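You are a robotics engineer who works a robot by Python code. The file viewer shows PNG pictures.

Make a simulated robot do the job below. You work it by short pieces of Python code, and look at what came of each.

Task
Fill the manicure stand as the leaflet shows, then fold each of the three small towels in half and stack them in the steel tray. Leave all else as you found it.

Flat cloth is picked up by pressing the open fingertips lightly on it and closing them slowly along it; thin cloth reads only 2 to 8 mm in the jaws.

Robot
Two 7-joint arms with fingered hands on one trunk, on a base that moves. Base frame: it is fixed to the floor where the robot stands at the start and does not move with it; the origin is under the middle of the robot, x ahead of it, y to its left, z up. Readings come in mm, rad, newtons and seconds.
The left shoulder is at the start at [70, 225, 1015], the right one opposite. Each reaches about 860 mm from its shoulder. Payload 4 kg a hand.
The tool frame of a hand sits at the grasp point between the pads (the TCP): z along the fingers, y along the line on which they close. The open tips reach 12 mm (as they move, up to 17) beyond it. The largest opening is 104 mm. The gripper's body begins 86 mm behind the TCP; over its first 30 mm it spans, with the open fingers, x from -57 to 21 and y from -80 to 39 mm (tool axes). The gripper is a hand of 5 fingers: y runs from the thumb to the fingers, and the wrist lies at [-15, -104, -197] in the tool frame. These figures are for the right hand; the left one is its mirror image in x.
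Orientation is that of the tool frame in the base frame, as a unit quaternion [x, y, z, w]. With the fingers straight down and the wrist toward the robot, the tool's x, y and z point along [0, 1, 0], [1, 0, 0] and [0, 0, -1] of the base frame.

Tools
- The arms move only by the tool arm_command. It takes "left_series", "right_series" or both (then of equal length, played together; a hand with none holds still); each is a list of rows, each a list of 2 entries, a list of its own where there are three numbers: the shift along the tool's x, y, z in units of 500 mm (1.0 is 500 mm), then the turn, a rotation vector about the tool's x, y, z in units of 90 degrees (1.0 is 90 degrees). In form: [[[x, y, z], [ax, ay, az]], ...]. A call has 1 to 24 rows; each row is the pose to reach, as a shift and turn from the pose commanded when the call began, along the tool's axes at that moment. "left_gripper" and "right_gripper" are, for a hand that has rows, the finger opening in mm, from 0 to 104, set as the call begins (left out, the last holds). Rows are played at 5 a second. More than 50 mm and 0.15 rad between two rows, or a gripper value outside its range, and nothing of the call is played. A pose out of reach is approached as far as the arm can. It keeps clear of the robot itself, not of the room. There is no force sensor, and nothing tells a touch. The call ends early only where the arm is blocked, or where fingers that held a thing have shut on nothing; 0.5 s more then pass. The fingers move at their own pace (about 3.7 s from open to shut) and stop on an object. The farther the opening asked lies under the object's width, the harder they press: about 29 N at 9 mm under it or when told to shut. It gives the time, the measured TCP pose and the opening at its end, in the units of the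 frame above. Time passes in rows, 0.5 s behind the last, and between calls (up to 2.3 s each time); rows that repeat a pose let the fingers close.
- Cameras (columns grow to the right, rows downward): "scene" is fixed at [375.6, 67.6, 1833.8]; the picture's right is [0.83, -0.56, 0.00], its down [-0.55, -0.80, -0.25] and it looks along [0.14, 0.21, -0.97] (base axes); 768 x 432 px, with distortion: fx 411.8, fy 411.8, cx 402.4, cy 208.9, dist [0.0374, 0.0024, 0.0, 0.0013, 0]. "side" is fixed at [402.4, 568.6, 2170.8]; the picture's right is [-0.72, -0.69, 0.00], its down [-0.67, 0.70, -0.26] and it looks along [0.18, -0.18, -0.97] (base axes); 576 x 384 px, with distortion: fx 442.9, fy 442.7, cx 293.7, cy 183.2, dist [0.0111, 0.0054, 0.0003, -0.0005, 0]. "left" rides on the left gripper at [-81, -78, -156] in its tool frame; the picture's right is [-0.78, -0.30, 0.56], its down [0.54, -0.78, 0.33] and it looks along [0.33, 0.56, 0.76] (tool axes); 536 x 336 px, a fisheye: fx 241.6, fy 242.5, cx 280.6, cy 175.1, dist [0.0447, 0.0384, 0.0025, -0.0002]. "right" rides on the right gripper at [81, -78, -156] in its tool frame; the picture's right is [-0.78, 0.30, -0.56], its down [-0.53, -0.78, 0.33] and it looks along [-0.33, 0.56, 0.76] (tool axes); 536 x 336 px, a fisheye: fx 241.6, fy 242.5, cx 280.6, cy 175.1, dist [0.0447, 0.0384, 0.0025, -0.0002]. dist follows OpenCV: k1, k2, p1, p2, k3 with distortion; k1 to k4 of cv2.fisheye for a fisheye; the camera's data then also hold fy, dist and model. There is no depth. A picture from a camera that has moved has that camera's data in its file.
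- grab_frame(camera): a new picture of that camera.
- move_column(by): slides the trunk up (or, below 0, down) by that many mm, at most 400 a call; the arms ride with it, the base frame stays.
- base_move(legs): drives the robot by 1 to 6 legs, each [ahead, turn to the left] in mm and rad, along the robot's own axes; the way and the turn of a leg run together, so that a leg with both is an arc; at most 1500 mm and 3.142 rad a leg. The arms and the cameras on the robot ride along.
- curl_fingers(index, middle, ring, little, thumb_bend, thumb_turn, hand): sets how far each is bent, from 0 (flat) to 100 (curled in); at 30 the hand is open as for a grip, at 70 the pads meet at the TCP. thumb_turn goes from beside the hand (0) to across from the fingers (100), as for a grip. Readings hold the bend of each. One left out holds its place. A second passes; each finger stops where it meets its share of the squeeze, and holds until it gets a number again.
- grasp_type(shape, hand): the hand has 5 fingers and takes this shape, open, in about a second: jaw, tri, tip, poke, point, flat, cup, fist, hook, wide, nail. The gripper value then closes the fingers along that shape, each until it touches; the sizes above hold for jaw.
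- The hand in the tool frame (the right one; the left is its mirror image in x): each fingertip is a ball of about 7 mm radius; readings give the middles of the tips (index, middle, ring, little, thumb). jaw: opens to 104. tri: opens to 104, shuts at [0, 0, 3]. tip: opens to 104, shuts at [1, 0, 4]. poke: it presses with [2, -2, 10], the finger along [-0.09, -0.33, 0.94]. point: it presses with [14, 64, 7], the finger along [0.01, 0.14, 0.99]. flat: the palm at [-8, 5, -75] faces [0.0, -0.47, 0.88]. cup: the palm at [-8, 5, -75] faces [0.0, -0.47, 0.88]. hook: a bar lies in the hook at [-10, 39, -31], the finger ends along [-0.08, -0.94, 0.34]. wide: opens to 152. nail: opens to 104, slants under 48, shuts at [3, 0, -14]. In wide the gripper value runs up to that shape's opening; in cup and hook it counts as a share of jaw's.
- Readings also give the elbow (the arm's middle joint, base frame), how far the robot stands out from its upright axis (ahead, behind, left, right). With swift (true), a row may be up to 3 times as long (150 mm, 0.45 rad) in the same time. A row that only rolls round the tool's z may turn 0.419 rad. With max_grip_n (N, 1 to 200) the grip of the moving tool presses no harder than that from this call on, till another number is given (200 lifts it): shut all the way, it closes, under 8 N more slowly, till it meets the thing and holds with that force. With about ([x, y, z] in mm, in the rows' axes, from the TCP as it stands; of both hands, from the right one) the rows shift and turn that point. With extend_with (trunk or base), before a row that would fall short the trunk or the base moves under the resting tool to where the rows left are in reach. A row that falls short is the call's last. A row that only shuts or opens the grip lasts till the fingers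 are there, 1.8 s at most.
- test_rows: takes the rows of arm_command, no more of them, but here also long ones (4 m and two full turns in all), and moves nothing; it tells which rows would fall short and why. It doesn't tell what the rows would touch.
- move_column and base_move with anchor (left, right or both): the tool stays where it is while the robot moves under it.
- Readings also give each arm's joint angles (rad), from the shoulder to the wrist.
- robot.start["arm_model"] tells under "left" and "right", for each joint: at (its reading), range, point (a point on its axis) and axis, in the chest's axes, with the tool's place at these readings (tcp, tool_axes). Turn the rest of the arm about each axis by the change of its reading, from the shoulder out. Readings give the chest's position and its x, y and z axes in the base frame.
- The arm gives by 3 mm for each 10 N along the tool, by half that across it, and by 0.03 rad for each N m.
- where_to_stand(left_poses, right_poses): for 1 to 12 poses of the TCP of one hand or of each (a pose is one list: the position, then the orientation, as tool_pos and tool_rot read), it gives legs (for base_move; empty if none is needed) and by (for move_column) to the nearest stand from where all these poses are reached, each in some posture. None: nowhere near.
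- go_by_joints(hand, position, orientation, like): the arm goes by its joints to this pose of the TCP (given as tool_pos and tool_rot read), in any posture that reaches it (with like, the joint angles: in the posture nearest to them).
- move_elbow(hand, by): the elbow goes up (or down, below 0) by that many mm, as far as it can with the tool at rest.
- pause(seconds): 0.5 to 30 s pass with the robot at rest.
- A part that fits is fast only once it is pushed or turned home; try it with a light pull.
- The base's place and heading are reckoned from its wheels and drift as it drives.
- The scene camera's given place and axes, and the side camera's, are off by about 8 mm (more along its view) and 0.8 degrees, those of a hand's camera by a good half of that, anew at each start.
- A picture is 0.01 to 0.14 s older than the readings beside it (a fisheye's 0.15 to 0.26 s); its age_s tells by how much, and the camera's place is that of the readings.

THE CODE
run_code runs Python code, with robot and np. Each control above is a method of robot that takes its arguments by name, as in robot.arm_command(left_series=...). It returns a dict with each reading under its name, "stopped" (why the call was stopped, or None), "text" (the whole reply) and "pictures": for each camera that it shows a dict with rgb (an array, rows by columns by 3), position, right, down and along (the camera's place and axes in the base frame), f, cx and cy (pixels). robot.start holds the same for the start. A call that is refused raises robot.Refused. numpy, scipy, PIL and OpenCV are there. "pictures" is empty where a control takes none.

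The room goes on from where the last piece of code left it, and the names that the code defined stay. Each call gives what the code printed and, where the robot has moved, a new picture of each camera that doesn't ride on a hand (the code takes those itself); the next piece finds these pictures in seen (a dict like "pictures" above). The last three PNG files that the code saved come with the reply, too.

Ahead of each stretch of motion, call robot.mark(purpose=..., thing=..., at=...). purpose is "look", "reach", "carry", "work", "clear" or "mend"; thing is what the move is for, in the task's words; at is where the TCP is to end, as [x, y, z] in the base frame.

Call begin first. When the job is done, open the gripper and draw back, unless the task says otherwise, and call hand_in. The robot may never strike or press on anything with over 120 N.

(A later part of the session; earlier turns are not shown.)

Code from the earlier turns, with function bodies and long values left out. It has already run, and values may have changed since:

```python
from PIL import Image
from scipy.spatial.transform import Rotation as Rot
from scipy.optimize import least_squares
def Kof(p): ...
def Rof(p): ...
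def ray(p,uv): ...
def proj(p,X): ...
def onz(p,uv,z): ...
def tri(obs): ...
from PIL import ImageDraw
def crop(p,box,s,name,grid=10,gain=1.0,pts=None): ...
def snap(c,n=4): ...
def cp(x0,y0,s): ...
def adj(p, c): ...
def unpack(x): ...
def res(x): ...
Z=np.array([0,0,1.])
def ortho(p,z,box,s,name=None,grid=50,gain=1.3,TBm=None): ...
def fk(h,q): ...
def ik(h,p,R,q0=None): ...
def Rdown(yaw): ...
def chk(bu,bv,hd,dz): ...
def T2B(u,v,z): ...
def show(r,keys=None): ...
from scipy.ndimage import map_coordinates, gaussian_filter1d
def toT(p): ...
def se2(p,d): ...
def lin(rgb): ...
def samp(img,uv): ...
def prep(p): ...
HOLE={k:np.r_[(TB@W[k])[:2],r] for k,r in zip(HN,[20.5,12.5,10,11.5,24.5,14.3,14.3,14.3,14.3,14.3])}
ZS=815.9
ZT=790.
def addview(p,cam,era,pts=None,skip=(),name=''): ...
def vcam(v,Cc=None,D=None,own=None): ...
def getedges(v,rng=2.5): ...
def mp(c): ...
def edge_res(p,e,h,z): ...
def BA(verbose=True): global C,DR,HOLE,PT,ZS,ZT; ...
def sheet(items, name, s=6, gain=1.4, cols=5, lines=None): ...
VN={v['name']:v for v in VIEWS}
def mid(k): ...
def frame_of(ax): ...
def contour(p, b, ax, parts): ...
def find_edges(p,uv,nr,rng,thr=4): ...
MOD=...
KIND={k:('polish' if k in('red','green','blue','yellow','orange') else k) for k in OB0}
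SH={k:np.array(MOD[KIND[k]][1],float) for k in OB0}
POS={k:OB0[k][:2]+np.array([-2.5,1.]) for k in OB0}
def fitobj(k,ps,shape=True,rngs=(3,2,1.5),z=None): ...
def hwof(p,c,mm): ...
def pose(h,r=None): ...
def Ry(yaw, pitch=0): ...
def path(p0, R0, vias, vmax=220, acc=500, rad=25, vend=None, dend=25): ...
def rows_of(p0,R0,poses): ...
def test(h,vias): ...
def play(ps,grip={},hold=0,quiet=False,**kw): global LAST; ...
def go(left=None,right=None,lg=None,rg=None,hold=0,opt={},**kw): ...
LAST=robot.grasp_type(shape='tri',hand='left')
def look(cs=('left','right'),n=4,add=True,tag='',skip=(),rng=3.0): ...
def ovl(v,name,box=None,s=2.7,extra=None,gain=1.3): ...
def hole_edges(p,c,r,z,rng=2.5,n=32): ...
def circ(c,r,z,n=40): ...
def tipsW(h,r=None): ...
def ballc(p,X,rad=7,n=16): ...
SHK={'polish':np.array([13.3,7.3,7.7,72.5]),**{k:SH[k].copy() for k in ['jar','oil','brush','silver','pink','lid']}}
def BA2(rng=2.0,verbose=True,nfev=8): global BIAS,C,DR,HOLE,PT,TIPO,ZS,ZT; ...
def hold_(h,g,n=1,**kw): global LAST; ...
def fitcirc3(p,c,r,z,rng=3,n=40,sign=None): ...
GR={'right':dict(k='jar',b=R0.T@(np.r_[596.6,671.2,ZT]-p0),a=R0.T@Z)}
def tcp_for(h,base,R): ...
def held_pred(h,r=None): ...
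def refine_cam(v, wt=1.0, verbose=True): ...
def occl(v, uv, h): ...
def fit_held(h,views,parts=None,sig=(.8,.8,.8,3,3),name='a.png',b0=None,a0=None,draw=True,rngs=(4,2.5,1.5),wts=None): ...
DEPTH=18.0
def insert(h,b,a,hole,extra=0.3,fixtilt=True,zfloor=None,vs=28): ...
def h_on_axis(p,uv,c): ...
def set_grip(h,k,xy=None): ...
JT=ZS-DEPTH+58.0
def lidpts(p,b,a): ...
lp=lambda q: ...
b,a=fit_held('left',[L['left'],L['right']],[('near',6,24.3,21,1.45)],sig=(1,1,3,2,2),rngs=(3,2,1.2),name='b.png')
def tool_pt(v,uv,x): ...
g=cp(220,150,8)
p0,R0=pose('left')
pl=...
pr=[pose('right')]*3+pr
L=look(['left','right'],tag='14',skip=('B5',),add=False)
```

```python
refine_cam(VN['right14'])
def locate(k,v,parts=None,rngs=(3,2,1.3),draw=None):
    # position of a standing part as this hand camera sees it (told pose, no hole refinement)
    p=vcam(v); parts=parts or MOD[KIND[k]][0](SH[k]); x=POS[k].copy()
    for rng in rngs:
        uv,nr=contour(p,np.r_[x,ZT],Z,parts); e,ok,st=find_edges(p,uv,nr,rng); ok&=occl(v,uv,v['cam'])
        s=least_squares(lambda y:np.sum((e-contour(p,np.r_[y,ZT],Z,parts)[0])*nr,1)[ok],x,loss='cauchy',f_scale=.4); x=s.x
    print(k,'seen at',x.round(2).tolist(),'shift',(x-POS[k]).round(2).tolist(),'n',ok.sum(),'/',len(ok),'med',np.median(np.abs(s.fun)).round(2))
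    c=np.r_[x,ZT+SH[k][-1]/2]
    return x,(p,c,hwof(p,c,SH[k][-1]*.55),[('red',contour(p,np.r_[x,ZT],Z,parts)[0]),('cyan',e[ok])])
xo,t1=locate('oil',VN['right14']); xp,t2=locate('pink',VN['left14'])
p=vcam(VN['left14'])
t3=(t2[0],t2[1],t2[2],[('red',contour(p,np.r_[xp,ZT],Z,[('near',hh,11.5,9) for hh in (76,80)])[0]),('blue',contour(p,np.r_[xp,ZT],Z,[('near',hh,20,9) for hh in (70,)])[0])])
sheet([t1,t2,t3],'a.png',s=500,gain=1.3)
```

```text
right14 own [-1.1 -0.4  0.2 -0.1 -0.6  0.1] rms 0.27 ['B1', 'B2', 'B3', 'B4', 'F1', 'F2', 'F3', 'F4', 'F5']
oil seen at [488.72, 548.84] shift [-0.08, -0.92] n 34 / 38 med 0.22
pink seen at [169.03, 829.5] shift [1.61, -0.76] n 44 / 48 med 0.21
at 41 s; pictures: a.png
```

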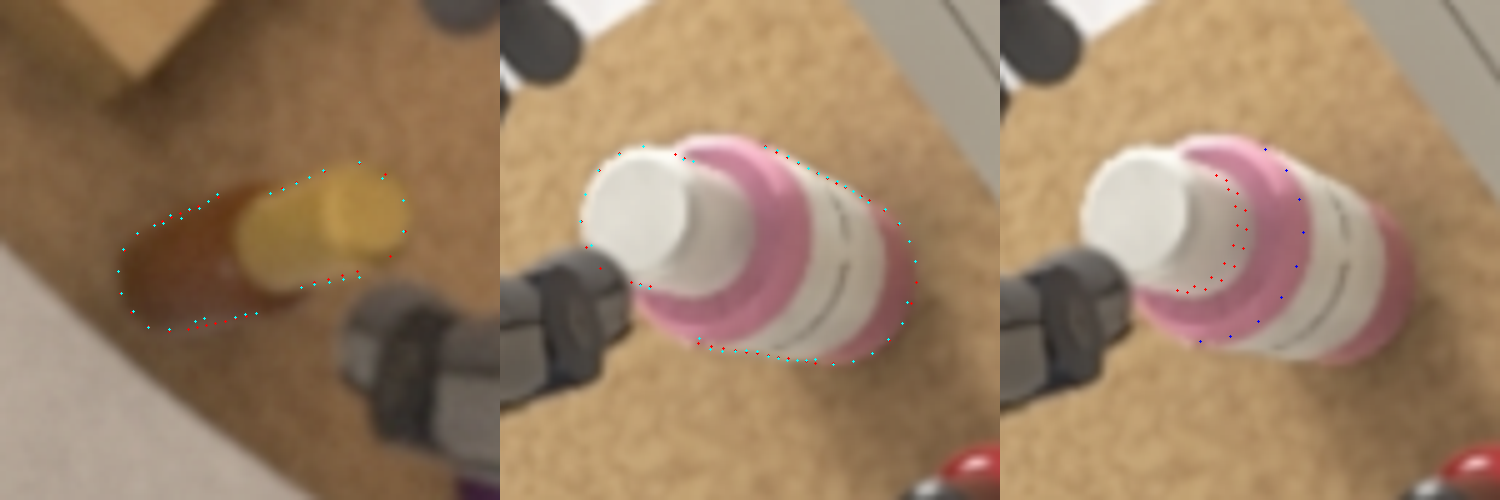

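```python
POS['oil']=np.array([488.7,549.2]); POS['pink']=np.array([167.7,830.3])
robot.mark(purpose='reach',thing='oil bottle (right hand) and remover (left hand)',at=T2B(*POS['oil'],ZT+69.5).tolist())
r=go(left=[((*POS['pink'],ZT+88.5),Ry(0))],right=[((*POS['oil'],ZT+69.5),Ry(15))],lg=40,opt=dict(vmax=55,acc=200))
L=look(['left','right'],tag='15',skip=('B5',),add=False)
xo,t1=locate('oil',L['right']); xp,t2=locate('pink',L['left']); sheet([t1,t2],'a.png',s=600,gain=1.3)
```

```text
rows 5 t 42.8 stopped None chest [ 275.1   87.7 1145.3]
left [167.4 830.2 871. ] err [-0.3 -0.1 -0. ] rot err deg [0.11, 0.03, 0.33] w 38.4 tips [[-7.7, 26.6, 4.0], [9.1, 27.5, 4.5], [-0.4, -27.4, 3.1]] q [1.34, 0.27, -1.36, 0.97, 0.87, -1.07, 0.79]
right [489.1 549.1 851.7] err [ 0.4 -0.1 -0.3] rot err deg [-0.15, 0.05, -0.01] w 36.6 tips [[7.8, 23.1, 4.7], [-9.3, 24.9, 4.2], [0.1, -26.8, 3.0]] q [0.79, 1.13, -1.03, 2.26, 0.74, -1.18, 0.86]
["left joints allow a turn about the tool's z of: [0.873, -0.873]", "right joints allow a turn about the tool's z of: [1.92, -3.84]"]
oil seen at [490.17, 549.9] shift [1.47, 0.7] n 34 / 38 med 0.51
pink seen at [167.8, 830.29] shift [0.1, -0.01] n 38 / 48 med 0.27
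at 43 s; pictures: scene, side, a.png
```

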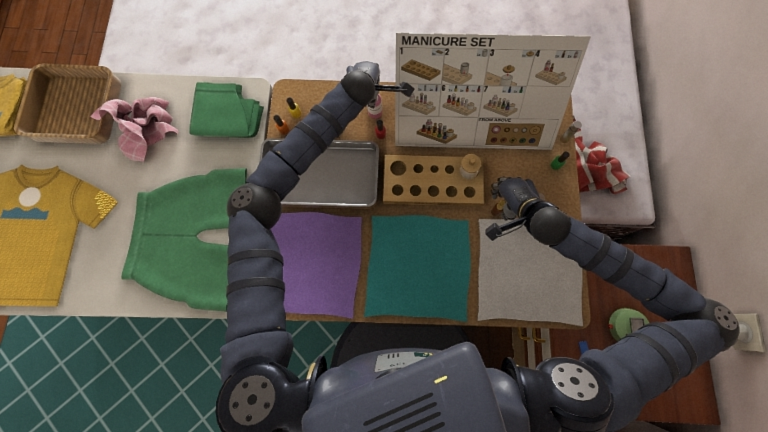

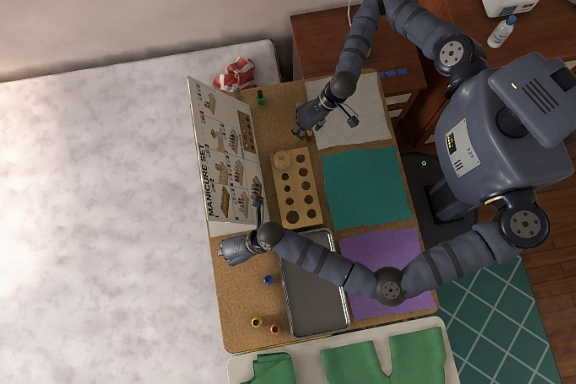

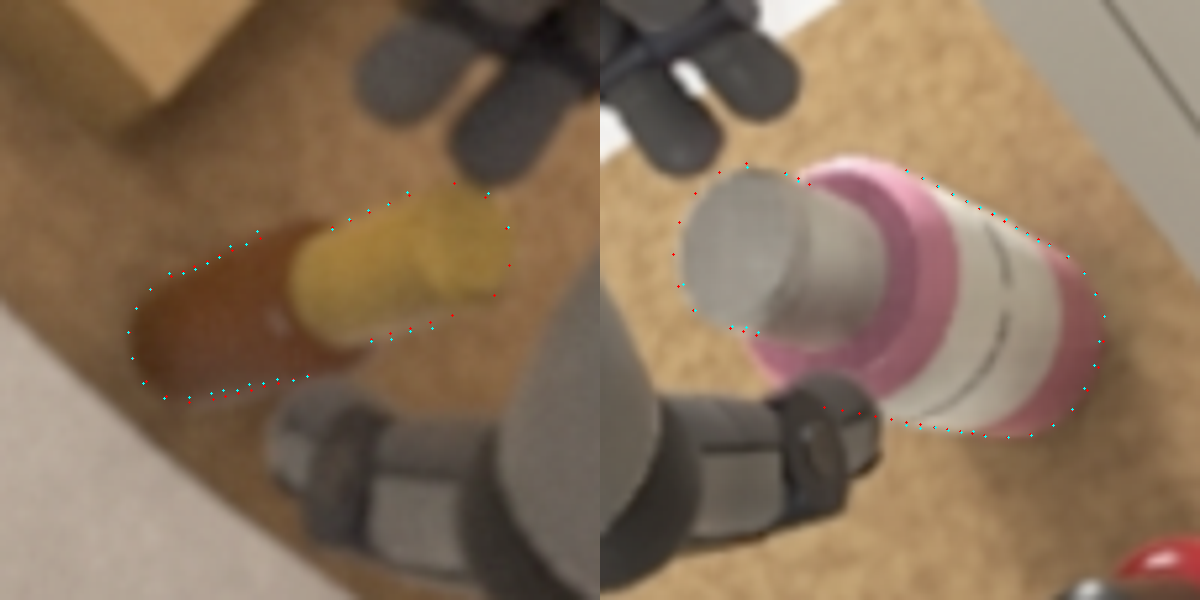

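```python
def grip2(lg=None,rg=None,n=1,**kw):
    global LAST
    a={}
    for h,g_ in (('left',lg),('right',rg)):
        if g_ is not None: a[h+'_series']=[[[0,0,0],[0,0,0]]]*n; a[h+'_gripper']=g_
    r=robot.arm_command(**a,**kw); LAST=r
    for h,g_ in (('left',lg),('right',rg)):
        if g_ is not None: print('grip t',r['time'],r['stopped'],h,pose(h)[0],'w',r[h+'_width'],'tips',[r[h+'_fingertips'][i] for i in (0,1,4)])
    return r
r=grip2(0,0,max_grip_n=7)
L=look(['left','right'],tag='16',skip=('B5',),add=False,n=8)
set_grip('left','pink'); set_grip('right','oil')
fit_held('left',[L['left']],sig=(2,2,.01,3,3),name='a.png'); fit_held('right',[L['right']],sig=(2,2,.01,3,3),name='b.png')
```

```text
grip t 45.1 None left [167.3 830.3 871. ] w 17.4 tips [[-9.4, 17.2, 4.9], [9.1, 14.1, 4.0], [-1.7, -17.6, 3.2]]
grip t 45.1 None right [489.1 549.1 851.9] w 8.1 tips [[7.8, 7.6, 3.7], [-8.3, 11.3, 4.1], [-0.5, -15.5, 2.2]]
held pink grip shift [1.38, 1.73, 0.0] tilt [-0.55, 0.24] base [168.72, 831.21, 782.51] axis deg [0.24, 0.55] rms 0.66
held oil grip shift [2.82, 1.56, 0.0] tilt [-0.88, 2.31] base [488.86, 549.75, 782.57] axis deg [2.31, 0.88] rms 0.65
at 45 s; pictures: scene, side, a.png, b.png
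```

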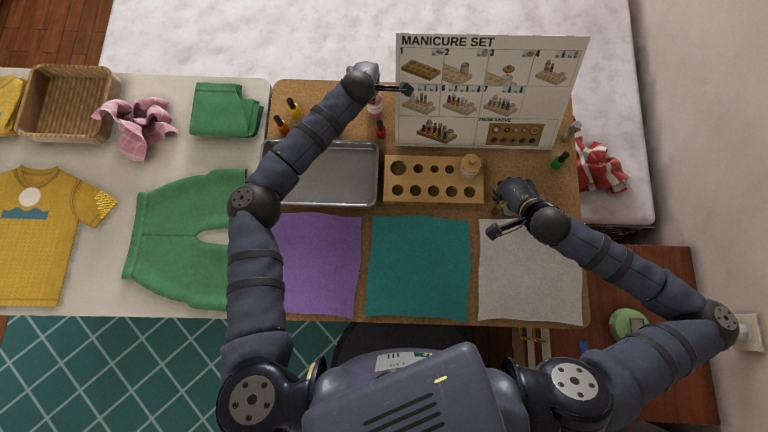

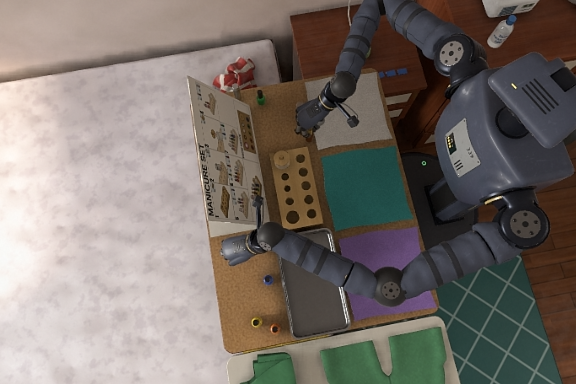

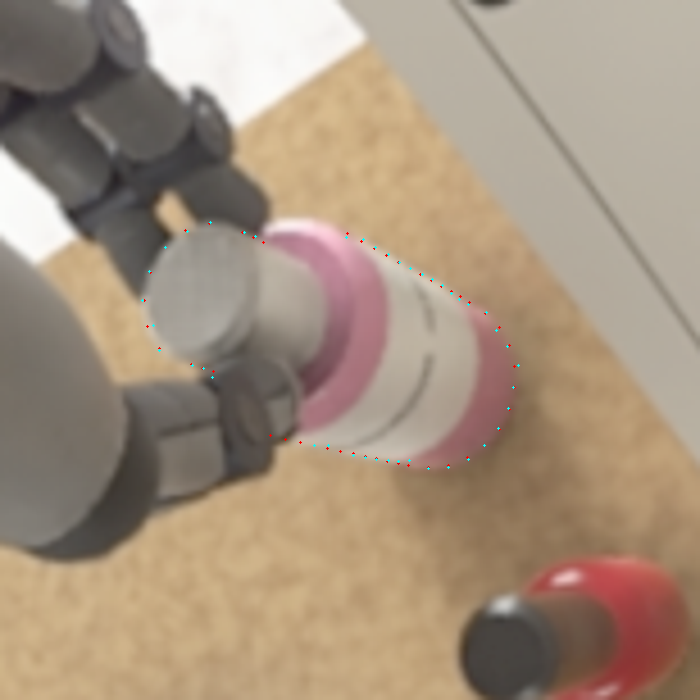

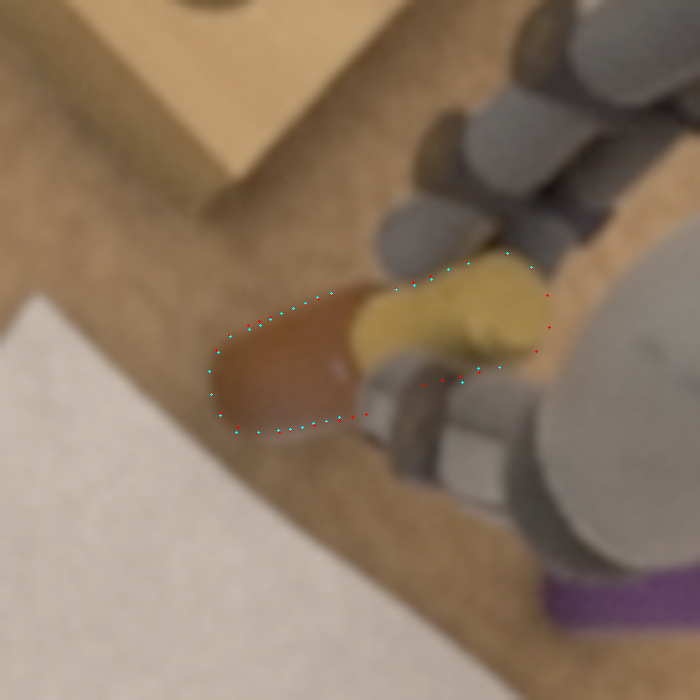

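```python
refine_cam(VN['right15']); refine_cam(VN['right16'])
MOD['oil']=(lambda q:[('near',1.,q[0]-.3,9),('side',3,q[0],42,q[0],8),('side',54,q[1],q[3]-3,q[1],6),('near',q[2],q[1],7,1.1),('far',q[3]-.5,q[1]-.2,7)],None)
SH['oil']=np.array([11.,8.2,51,82.5]); SHK['oil']=SH['oil']
tl=fitobj('oil',[vcam(VN[n]) for n in ('right14','right15','right13','right6','right2','left0','left13')],rngs=(3,2,1.5,1.2))
tl+=fitobj('brush',[vcam(VN[n]) for n in ('right13','left0','scene1','right1')],rngs=(2,1.5,1.2))
tl+=fitobj('silver',[vcam(VN[n]) for n in ('right13','left0','scene0','right1')],rngs=(2,1.5,1.2))
sheet([(x[0],x[1],int(x[2]*1.1),x[3]) for x in tl],'a.png',s=300,cols=5)
set_grip('right','oil'); b,a=fit_held('right',[VN['right16']],sig=(2,2,.01,3,3),name='b.png')
def gripc(h):
    T=np.array(LAST[h+'_fingertips'])[[0,1,4]]; A=2*(T[1:,:2]-T[0,:2]); c=np.linalg.solve(A,np.sum(T[1:,:2]**2,1)-np.sum(T[0,:2]**2)); p,R=pose(h)
    return p+R@np.r_[c,3.5],np.linalg.norm(T[0,:2]-c)
print(gripc('right'),b+a*66)
def set_held(h,b,a): p0,R0=pose(h); GR[h]['b']=R0.T@(b-p0); GR[h]['a']=R0.T@a
set_held('right',b,a)
```

```text
right15 own [-1.5 -0.2 -0.4  0.4 -0.7  0.1] rms 0.26 ['B1', 'B2', 'B3', 'B4', 'F1', 'F2', 'F3', 'F4', 'F5']
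right16 own [-1.  -0.2  0.3  0.1 -0.6  0.1] rms 0.25 ['B1', 'B2', 'B3', 'B4', 'F1', 'F2', 'F3', 'F4', 'F5']
oil [489.57, 549.97, 11.1, 8.27, 50.46, 81.82] med res 0.23
brush [573.92, 562.03, 8.43, 8.07, 13.91, 92.05] med res 0.17
silver [681.87, 755.53, 10.03, 89.54] med res 0.21
held oil grip shift [1.19, 0.31, -0.0] tilt [-0.92, 2.43] base [487.97, 549.22, 782.57] axis deg [2.43, 0.92] rms 0.63
(array([492.2, 548.2, 848.4]), np.float64(14.055489695008731)) [490.8 550.3 848.5]
at 45 s; pictures: a.png, b.png
```

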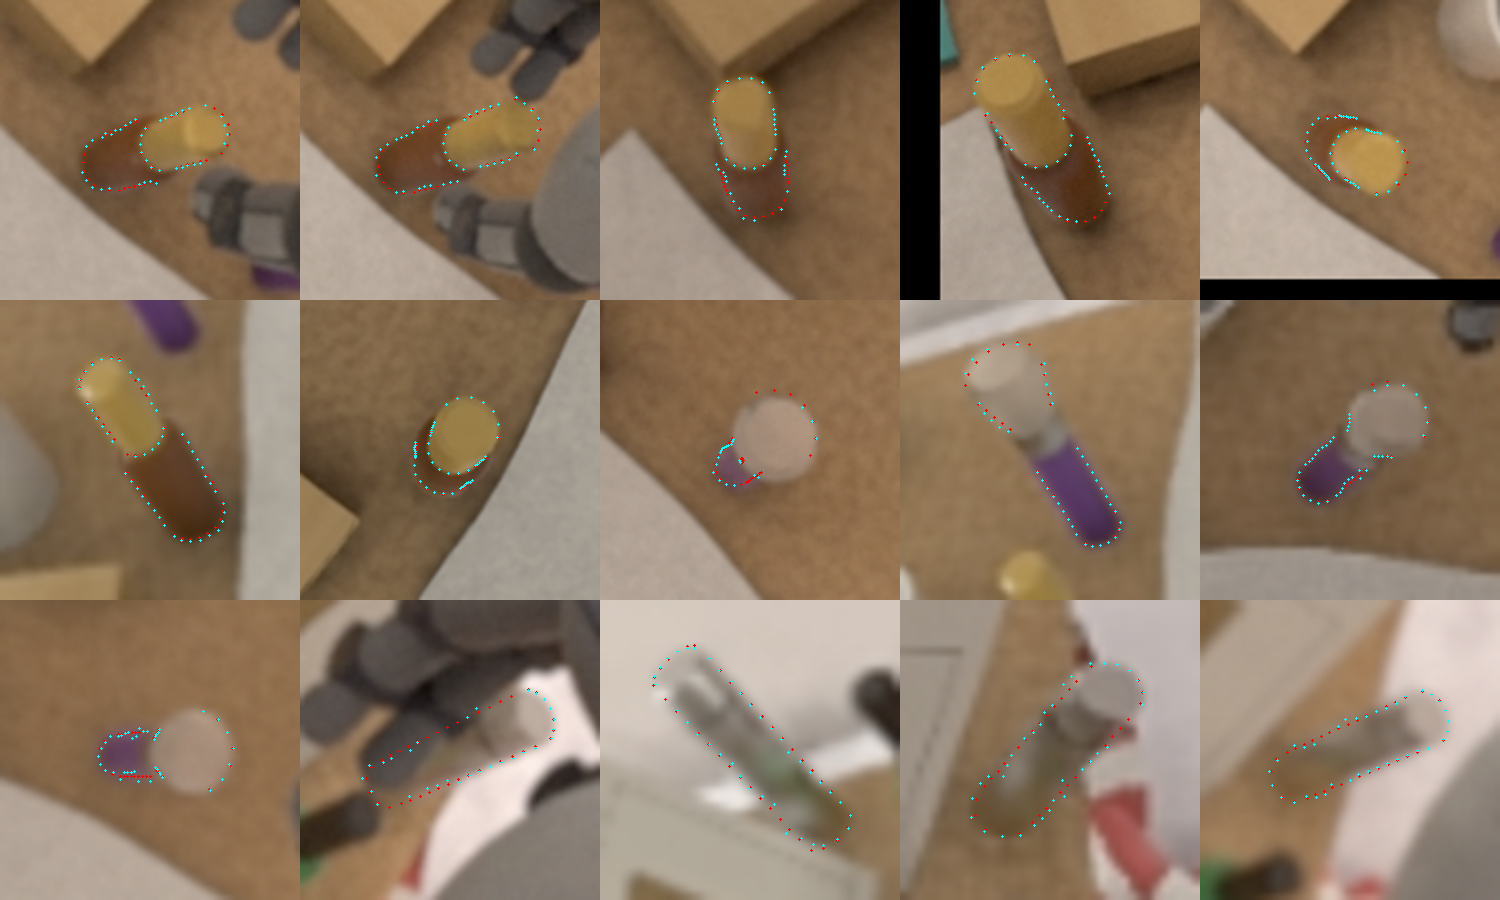

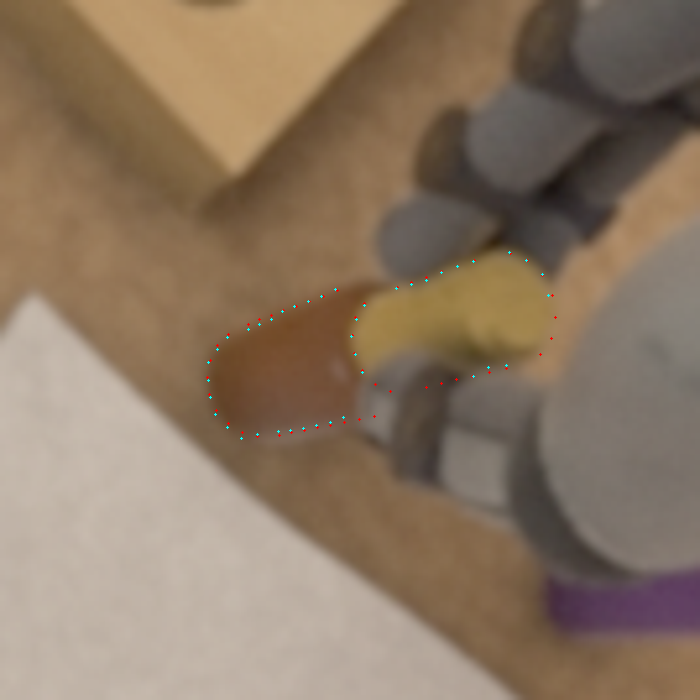

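```python
def upright(h,R):
    a=R@GR[h]['a']; return Rot.from_rotvec(np.cross(a,Z)).as_matrix()@R
def hover_fit(h,hole,tag,skip,others=(),parts=None,sig=(1,1,.7,3,3),rngs=(4,2.5,1.5,1.2)):
    L=look([h]+list(others),tag=tag,skip=skip,add=False,n=8)
    for c in L:
        if c in('left','right'): refine_cam(L[c])
    b,a=fit_held(h,[L[c] for c in L],parts,sig=sig,name='b.png',rngs=rngs)
    hg=(gripc(h)[0]-b)@a
    print('to hole',(HOLE[hole][:2]-b[:2]).round(2).tolist(),'above stand',round(b[2]-ZS,1),'finger centre - seen',(gripc(h)[0]-(b+a*hg)).round(1).tolist())
    p=vcam(L[h]); c=proj(p,b); box=(int(c[0]-110),int(c[1]-90),int(c[0]+110),int(c[1]+90))
    ovl(L[h],'a.png',box=box,s=5,gain=1.4)
    return b,a,L
p0,R0=pose('right'); R1=upright('right',Ry(15)); tgt=tcp_for('right',np.r_[HOLE['B2'][:2],ZS+6],R1)
robot.mark(purpose='carry',thing='oil bottle',at=T2B(*(tgt-[0,0,24])).tolist())
r=go(right=[(p0+[0,0,58],R0,30),((370,595,908),R1,60),(tgt+[0,0,20],R1,18),(tgt,R1)],hold=1,opt=dict(vmax=200))
b,a,L=hover_fit('right','B2','17',('B5','B2'))
```

```text
rows 12 t 47.9 stopped None chest [ 274.9   87.7 1145.4]
right [285.1 654.3 886.8] err [-0.6 -0.   0.6] rot err deg [0.5, -0.06, 0.0] w 6.8 tips [[7.8, 7.6, 3.7], [-8.3, 9.9, 4.2], [-0.5, -15.5, 2.2]] q [1.1, 0.38, -1.18, 1.77, 0.6, -1.5, 0.93]
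["right joints allow a turn about the tool's z of: [1.745, -2.793]"]
right17 own [-1.2 -0.4  0.9  0.4 -0.5  0. ] rms 0.37 ['B1', 'B3', 'B4', 'F1', 'F2', 'F3', 'F4']
held oil grip shift [0.57, 0.4, 0.24] tilt [-4.88, 3.65] base [283.36, 650.94, 818.08] axis deg [3.58, 4.37] rms 0.69
to hole [4.18, 4.63] above stand 7.2 finger centre - seen [0.0, -3.1, 0.2]
at 48 s; pictures: scene, side, b.png, a.png
```

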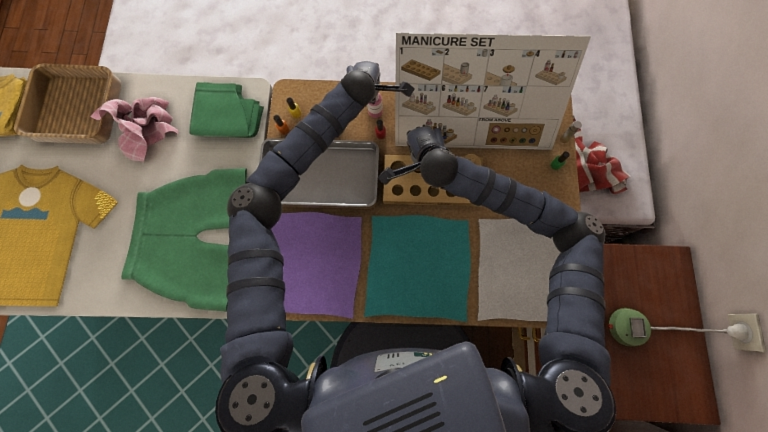

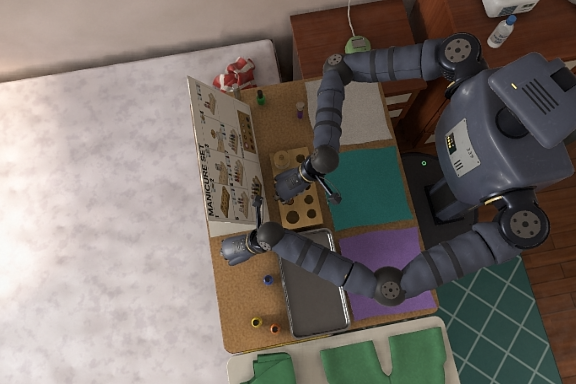

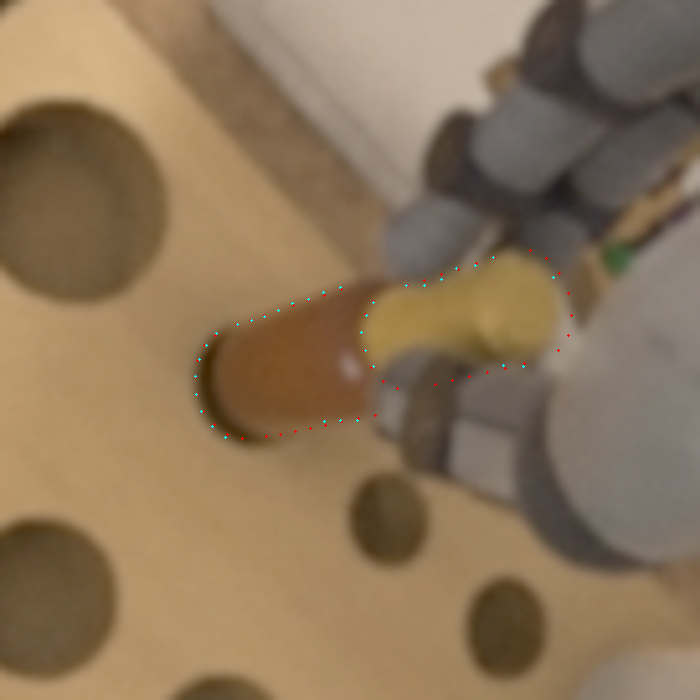

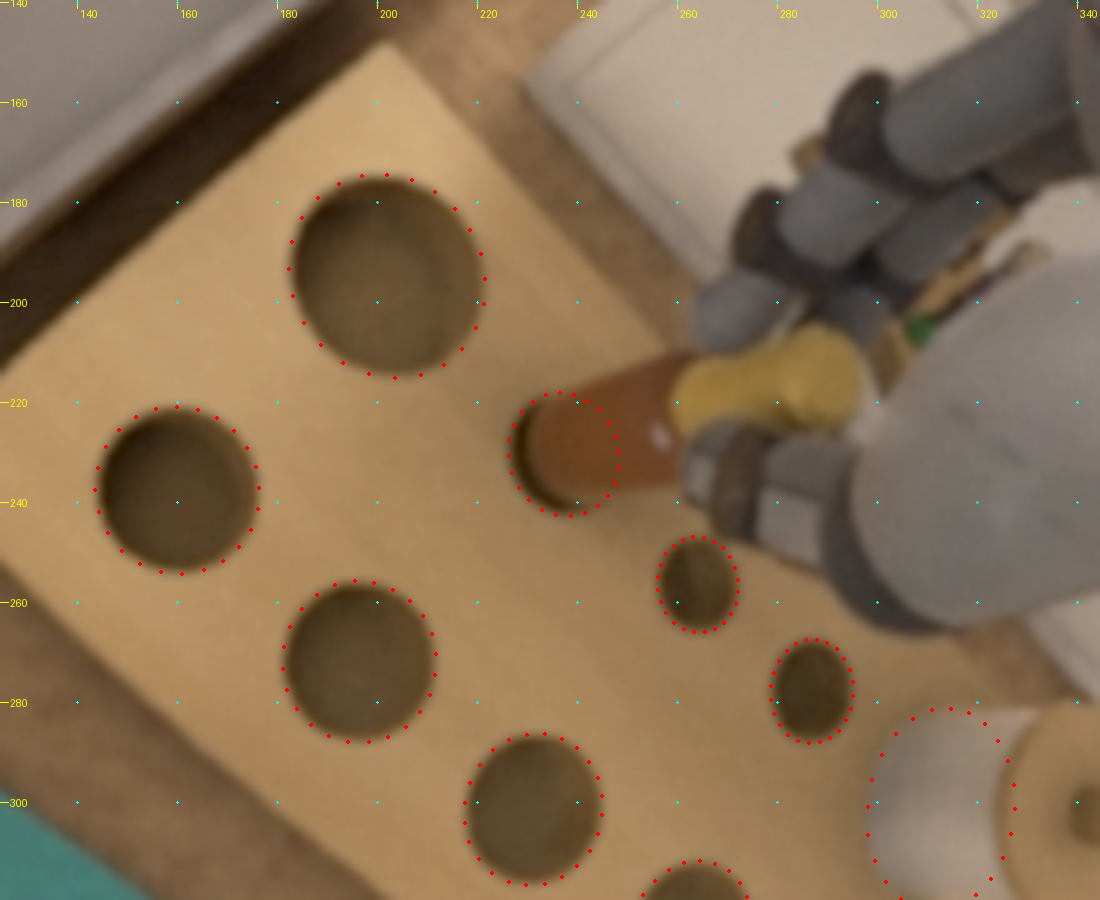

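```python
EXCL={}
def find_edges(p,uv,nr,rng,thr=4):
    s=np.arange(-rng-1,rng+1.01,.1); pts=uv[:,None]+nr[:,None]*s[None,:,None]
    v=samp(prep(p),pts); d=np.linalg.norm(gaussian_filter1d(v,4,axis=1,order=1)*10,axis=2)
    w=np.exp(-.5*(s/(rng*1.2))**2)[None]*np.ones((len(uv),1))
    pk=np.zeros_like(d,bool); pk[:,1:-1]=(d[:,1:-1]>=d[:,:-2])&(d[:,1:-1]>d[:,2:])
    if EXCL.get('hole'):
        hk=HOLE[EXCL['hole']]; rim=proj(p,circ(hk,hk[2]-.2,ZS,240))
        dist=np.linalg.norm(pts[:,:,None]-rim[None,None],axis=3).min(2); pk&=dist>1.1
    sc=(d*w*pk)[:,10:-10]; j=np.argmax(sc,1)+10; i=np.arange(len(j))
    H,Wd=p['rgb'].shape[:2]
    ok=(sc.max(1)>0)&(d[i,j]>thr)&(uv[:,0]>3)&(uv[:,0]<Wd-4)&(uv[:,1]>3)&(uv[:,1]<H-4)
    return pts[i,j],ok,d[i,j]
EXCL['hole']='B2'
b,a=fit_held('right',[L['right']],sig=(1,1,.7,3,3),name='b.png',rngs=(2.5,2,1.5,1.2))
print(HOLE['B2'][:2]-b[:2],b[2]-ZS, gripc('right')[0]-(b+a*66))
```

```text
held oil grip shift [0.42, -0.24, 0.0] tilt [-0.62, 1.56] base [285.6, 655.19, 817.54] axis deg [1.5, 0.12] rms 0.65
[1.9 0.4] 6.64707684426844 [ 0.1 -2.5 -0.1]
at 48 s; pictures: b.png
```

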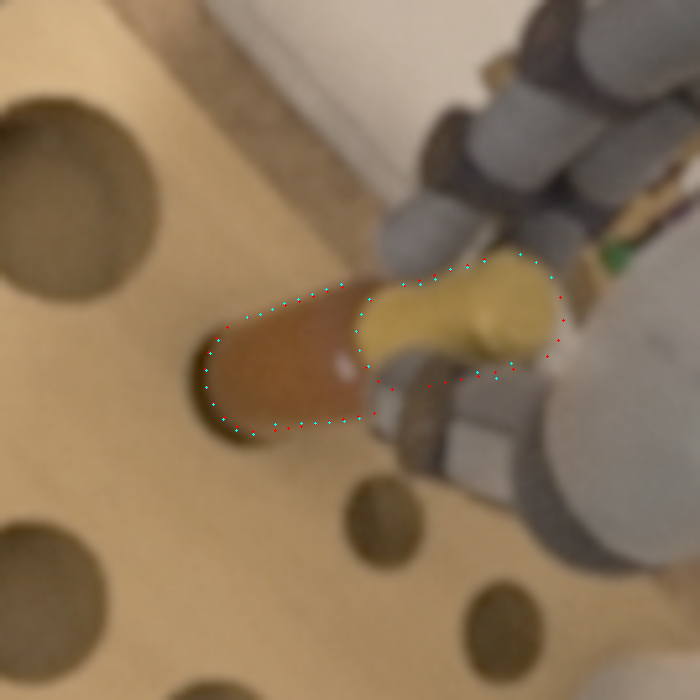

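```python
EXCL.clear()
for n_ in ('right14','right15'):
    b_,a_=fit_held('right',[VN[n_]],b0=np.r_[POS['oil'],ZT],a0=Z,sig=(1.5,1.5,.01,3,3),name='a.png',rngs=(2.5,2,1.5,1.2)); print(b_[:2]-POS['oil'])
def tile(v,box,s):
    rgb=np.clip(255*(v['raw']['rgb']/255.)**(1/1.6),0,255).astype(np.uint8); return Image.fromarray(rgb).crop(box).resize(((box[2]-box[0])*s,(box[3]-box[1])*s),Image.BICUBIC)
def stack(vs,box,s,name):
    ims=[tile(v,box,s) for v in vs]; out=Image.new('RGB',(ims[0].width,ims[0].height*len(ims)))
    for i,im in enumerate(ims): out.paste(im,(0,i*im.height))
    d=ImageDraw.Draw(out)
    for x in range(box[0],box[2],10): d.line([((x-box[0]+.5)*s,0),((x-box[0]+.5)*s,out.height)],fill=(0,255,255),width=1)
    out.save(name)
stack([VN['right15'],VN['right16'],VN['right17']],(220,200,310,250),9,'b.png')
```

```text
held oil grip shift [0.34, 0.01, 0.0] tilt [-0.49, 0.59] base [488.81, 549.05, 782.52] axis deg [0.59, 0.49] rms 0.64
[-0.8 -0.9]
held oil grip shift [0.14, 0.1, 0.0] tilt [-1.02, 0.95] base [488.62, 548.89, 782.52] axis deg [0.95, 1.02] rms 0.66
[-1.  -1.1]
at 48 s; pictures: a.png, b.png
```

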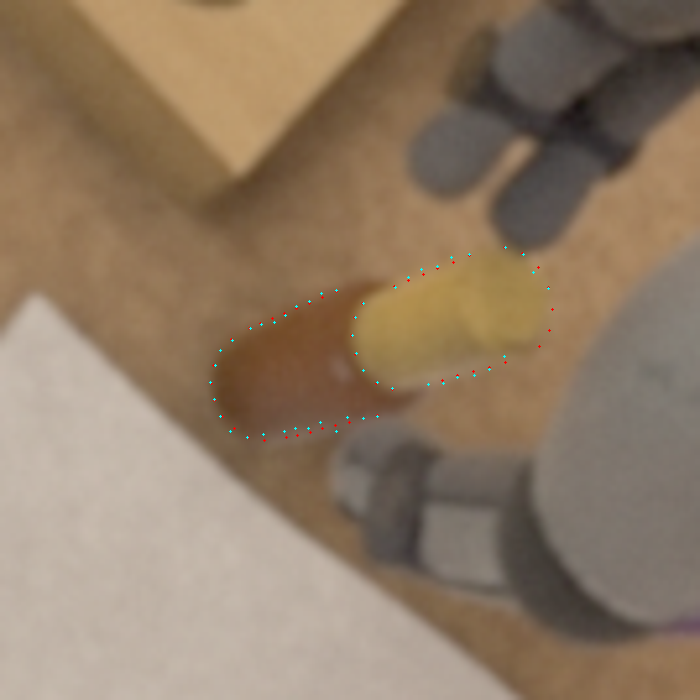

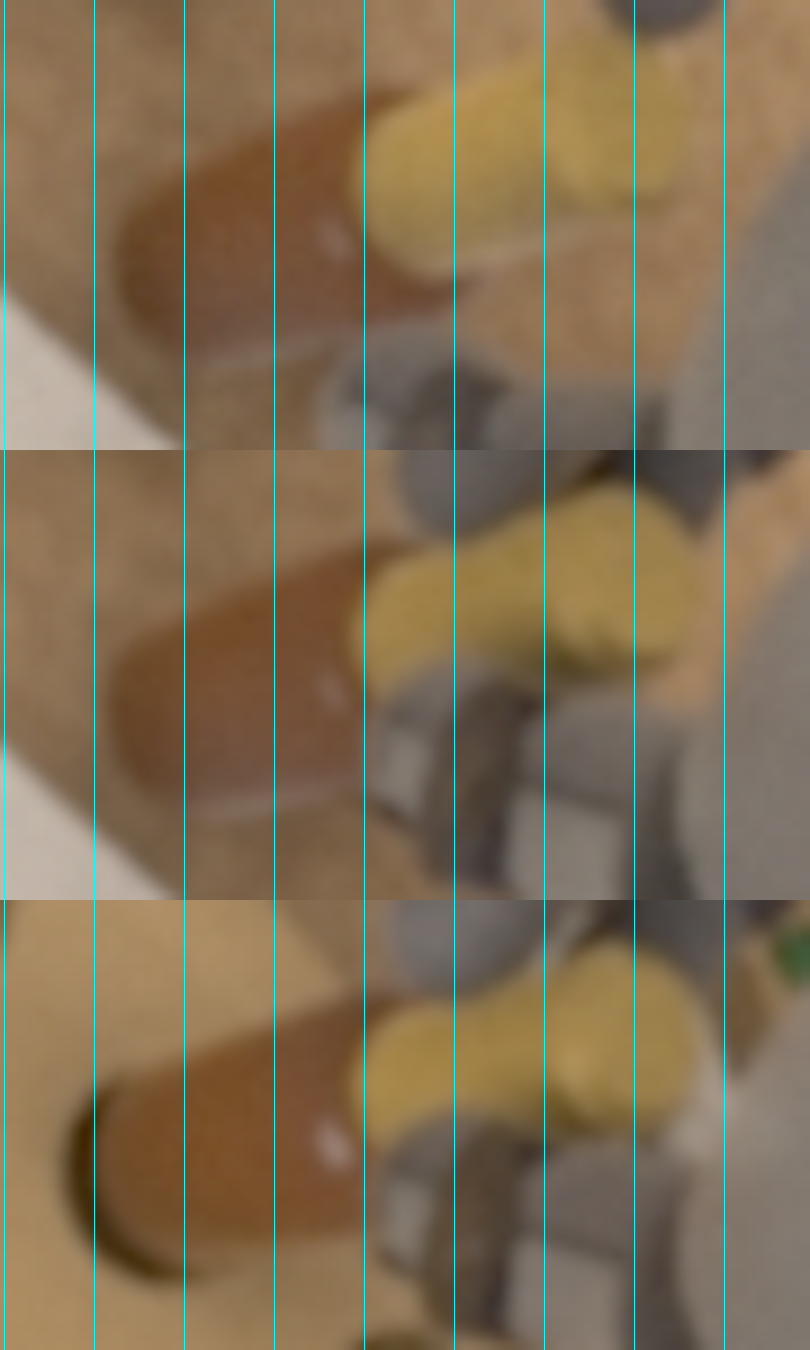

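```python
def ax(d): a=np.r_[np.radians(d),1.]; return a/np.linalg.norm(a)
r=insert('right',np.array([286.5,656.1,817.5]),ax([.5,-.8]),HOLE['B2'],extra=0.8)
def seated(h,hole,tag,skip,parts=None):
    L=look([h],tag=tag,skip=skip,add=False,n=6); refine_cam(L[h]); k=GR[h]['k']
    parts=parts or [(q[0],max(q[1],22),*q[2:]) if q[0]=='side' else q for q in MOD[KIND[k]][0](SH[k]) if not(q[0]=='near' and q[1]<18)]
    b,a=fit_held(h,[L[h]],parts,sig=(1,1,2,3,3),name='b.png',rngs=(3,2,1.5)); print('base over floor',round(b[2]-(ZS-DEPTH),1))
    return L
L=seated('right','B2','18',('B5','B2'))
```

```text
rows 7 t 49.8 stopped None chest [ 274.8   87.2 1145.4]
right [285.5 654.1 863.5] err [ 0.  -0.6  2.1] rot err deg [-0.13, 0.06, -0.03] w 7.4 tips [[7.8, 7.6, 3.7], [-8.3, 9.9, 4.2], [-0.5, -15.5, 2.2]] q [1.07, 0.37, -1.2, 1.74, 0.58, -1.47, 0.92]
["right joints allow a turn about the tool's z of: [1.745, -2.618]"]
right18 own [-1.2 -0.7  0.7  0.2 -0.9  0.3] rms 0.38 ['B1', 'B3', 'B4', 'F1', 'F2', 'F3', 'F4']
held oil grip shift [-0.19, 0.61, 0.06] tilt [0.56, -0.52] base [287.92, 656.07, 794.26] axis deg [-0.46, -0.43] rms 0.78
base over floor 1.4
at 50 s; pictures: scene, side, b.png
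```

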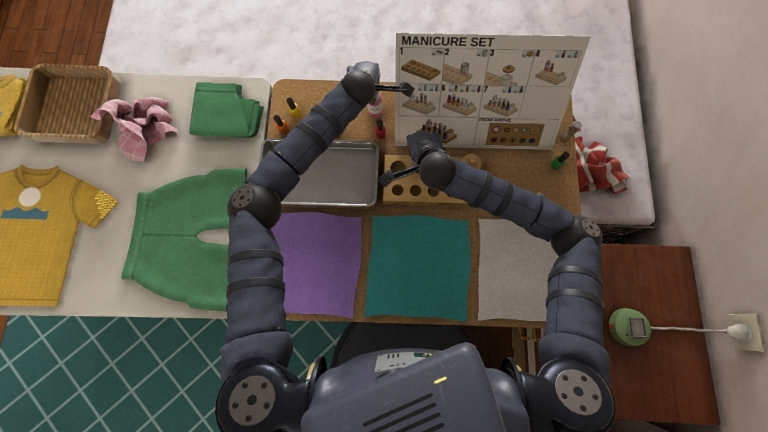

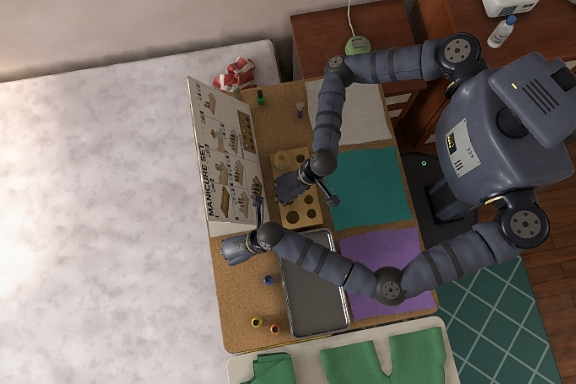

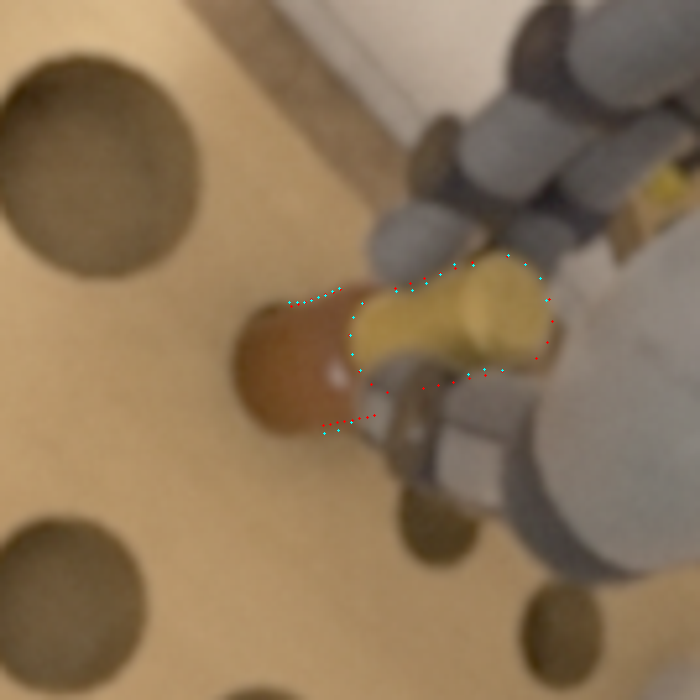

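```python
DEPTH=17.6
def hand_spheres(h,p,R):
    m=np.array([1 if h=='right' else -1,1,1])
    S_=[((81,-78,-156),32),((45,-85,-165),18),((-15,-104,-197),55),((-15,-60,-140),42),((-18,-15,-100),42),((-18,25,-72),36),((0,-28,-60),24),((0,25,-32),22),((0,0,0),22)]
    return np.array([p+R@(np.array(c)*m) for c,r in S_]),np.array([r for c,r in S_])
def mindist(pl,pr):
    n=max(len(pl),len(pr)); out=[]
    for i in range(n):
        A,ra=hand_spheres('left',*pl[min(i,len(pl)-1)]); B,rb=hand_spheres('right',*pr[min(i,len(pr)-1)])
        out.append((np.linalg.norm(A[:,None]-B[None],axis=2)-ra[:,None]-rb[None]).min())
    return np.round(out).astype(int)
set_grip('left','pink'); EXCL.clear()
b,a=fit_held('left',[VN['left16']],sig=(2,2,.01,3,3),draw=False,rngs=(3,2,1.5)); set_held('left',b,a)
print('bias before grip:'); fit_held('left',[VN['left15']],b0=np.r_[POS['pink'],ZT],a0=Z,sig=(2,2,.01,3,3),draw=False,rngs=(3,2,1.5))
robot.mark(purpose='clear',thing='oil bottle',at=T2B(*POS['silver'],900).tolist())
r=grip2(rg=28)
p0,R0=pose('right'); pr=path(p0,R0,[(p0+[0,0,70],Ry(15),35),((600,690,935),Ry(5),80),((*POS['silver'],930),Ry(0),20),((*POS['silver'],900),Ry(0))],vmax=230)
p0,R0=pose('left'); R1=upright('left',Ry(-5)); tgt=tcp_for('left',np.r_[HOLE['B1'][:2],ZS+8],R1)
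pl=path(p0,R0,[(p0+[0,0,98],R0,22),((200,705,966),R1,45),(tgt+[0,0,25],R1,22),(tgt,R1)],vmax=170)
print(len(pl),len(pr),mindist(pl,pr))
assert mindist(pl,pr).min()>25
robot.mark(purpose='carry',thing='remover bottle',at=T2B(*(tgt-[0,0,25])).tolist())
r=play({'left':pl,'right':pr},hold=1)
EXCL['hole']='B1'
b,a,L=hover_fit('left','B1','19',('B5','B2','B1'),rngs=(3,2,1.5,1.2))
```

```text
held pink grip shift [2.07, 1.87, 0.0] tilt [-0.63, 0.2] base [168.62, 831.24, 782.31] axis deg [0.2, 0.63] rms 0.63
bias before grip:
held pink grip shift [1.25, -1.3, -0.0] tilt [0.97, 0.92] base [167.58, 830.44, 782.53] axis deg [0.92, -0.97] rms 0.66
grip t 51.2 None right [285.6 654.  861.6] w 27.0 tips [[7.9, 20.8, 2.6], [-9.0, 20.9, 3.4], [-0.1, -21.5, 2.6]]
12 15 [ 56  56  67  85 101  85  82  97 119 146 182 220 242 249 249]
rows 16 t 54.7 stopped None chest [ 274.9   87.7 1146.6]
left [233.7 653.6 908.3] err [-1.  -0.6  0.5] rot err deg [-0.26, -0.12, -0.36] w 17.4 tips [[-7.4, 17.3, 3.8], [9.5, 13.7, 5.1], [1.0, -16.7, 3.1]] q [1.32, 0.46, -1.4, 1.81, 0.76, -1.43, 1.23]
right [682.1 756.5 898.7] err [ 0.2  1.  -1.3] rot err deg [0.0, 0.0, 0.22] w 27.0 tips [[7.9, 20.8, 2.6], [-9.0, 20.9, 3.4], [-0.1, -21.5, 2.6]] q [1.06, 0.94, -0.88, 1.31, 1.04, -1.11, 0.26]
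["left joints allow a turn about the tool's z of: [2.967, -2.269]", "right joints allow a turn about the tool's z of: [1.92, -1.047]"]
left19 own [-0.1 -0.5 -0.4 -0.1  0.7 -0.2] rms 0.35 ['B3', 'B4', 'F1', 'F2', 'F3', 'F4', 'F5']
held pink grip shift [1.03, -0.34, 0.16] tilt [-0.1, -1.12] base [237.57, 654.56, 819.6] axis deg [-1.24, 0.36] rms 0.64
to hole [-1.89, 1.54] above stand 8.7 finger centre - seen [0.2, -1.1, 0.0]
at 55 s; pictures: scene, side, b.png, a.png
```

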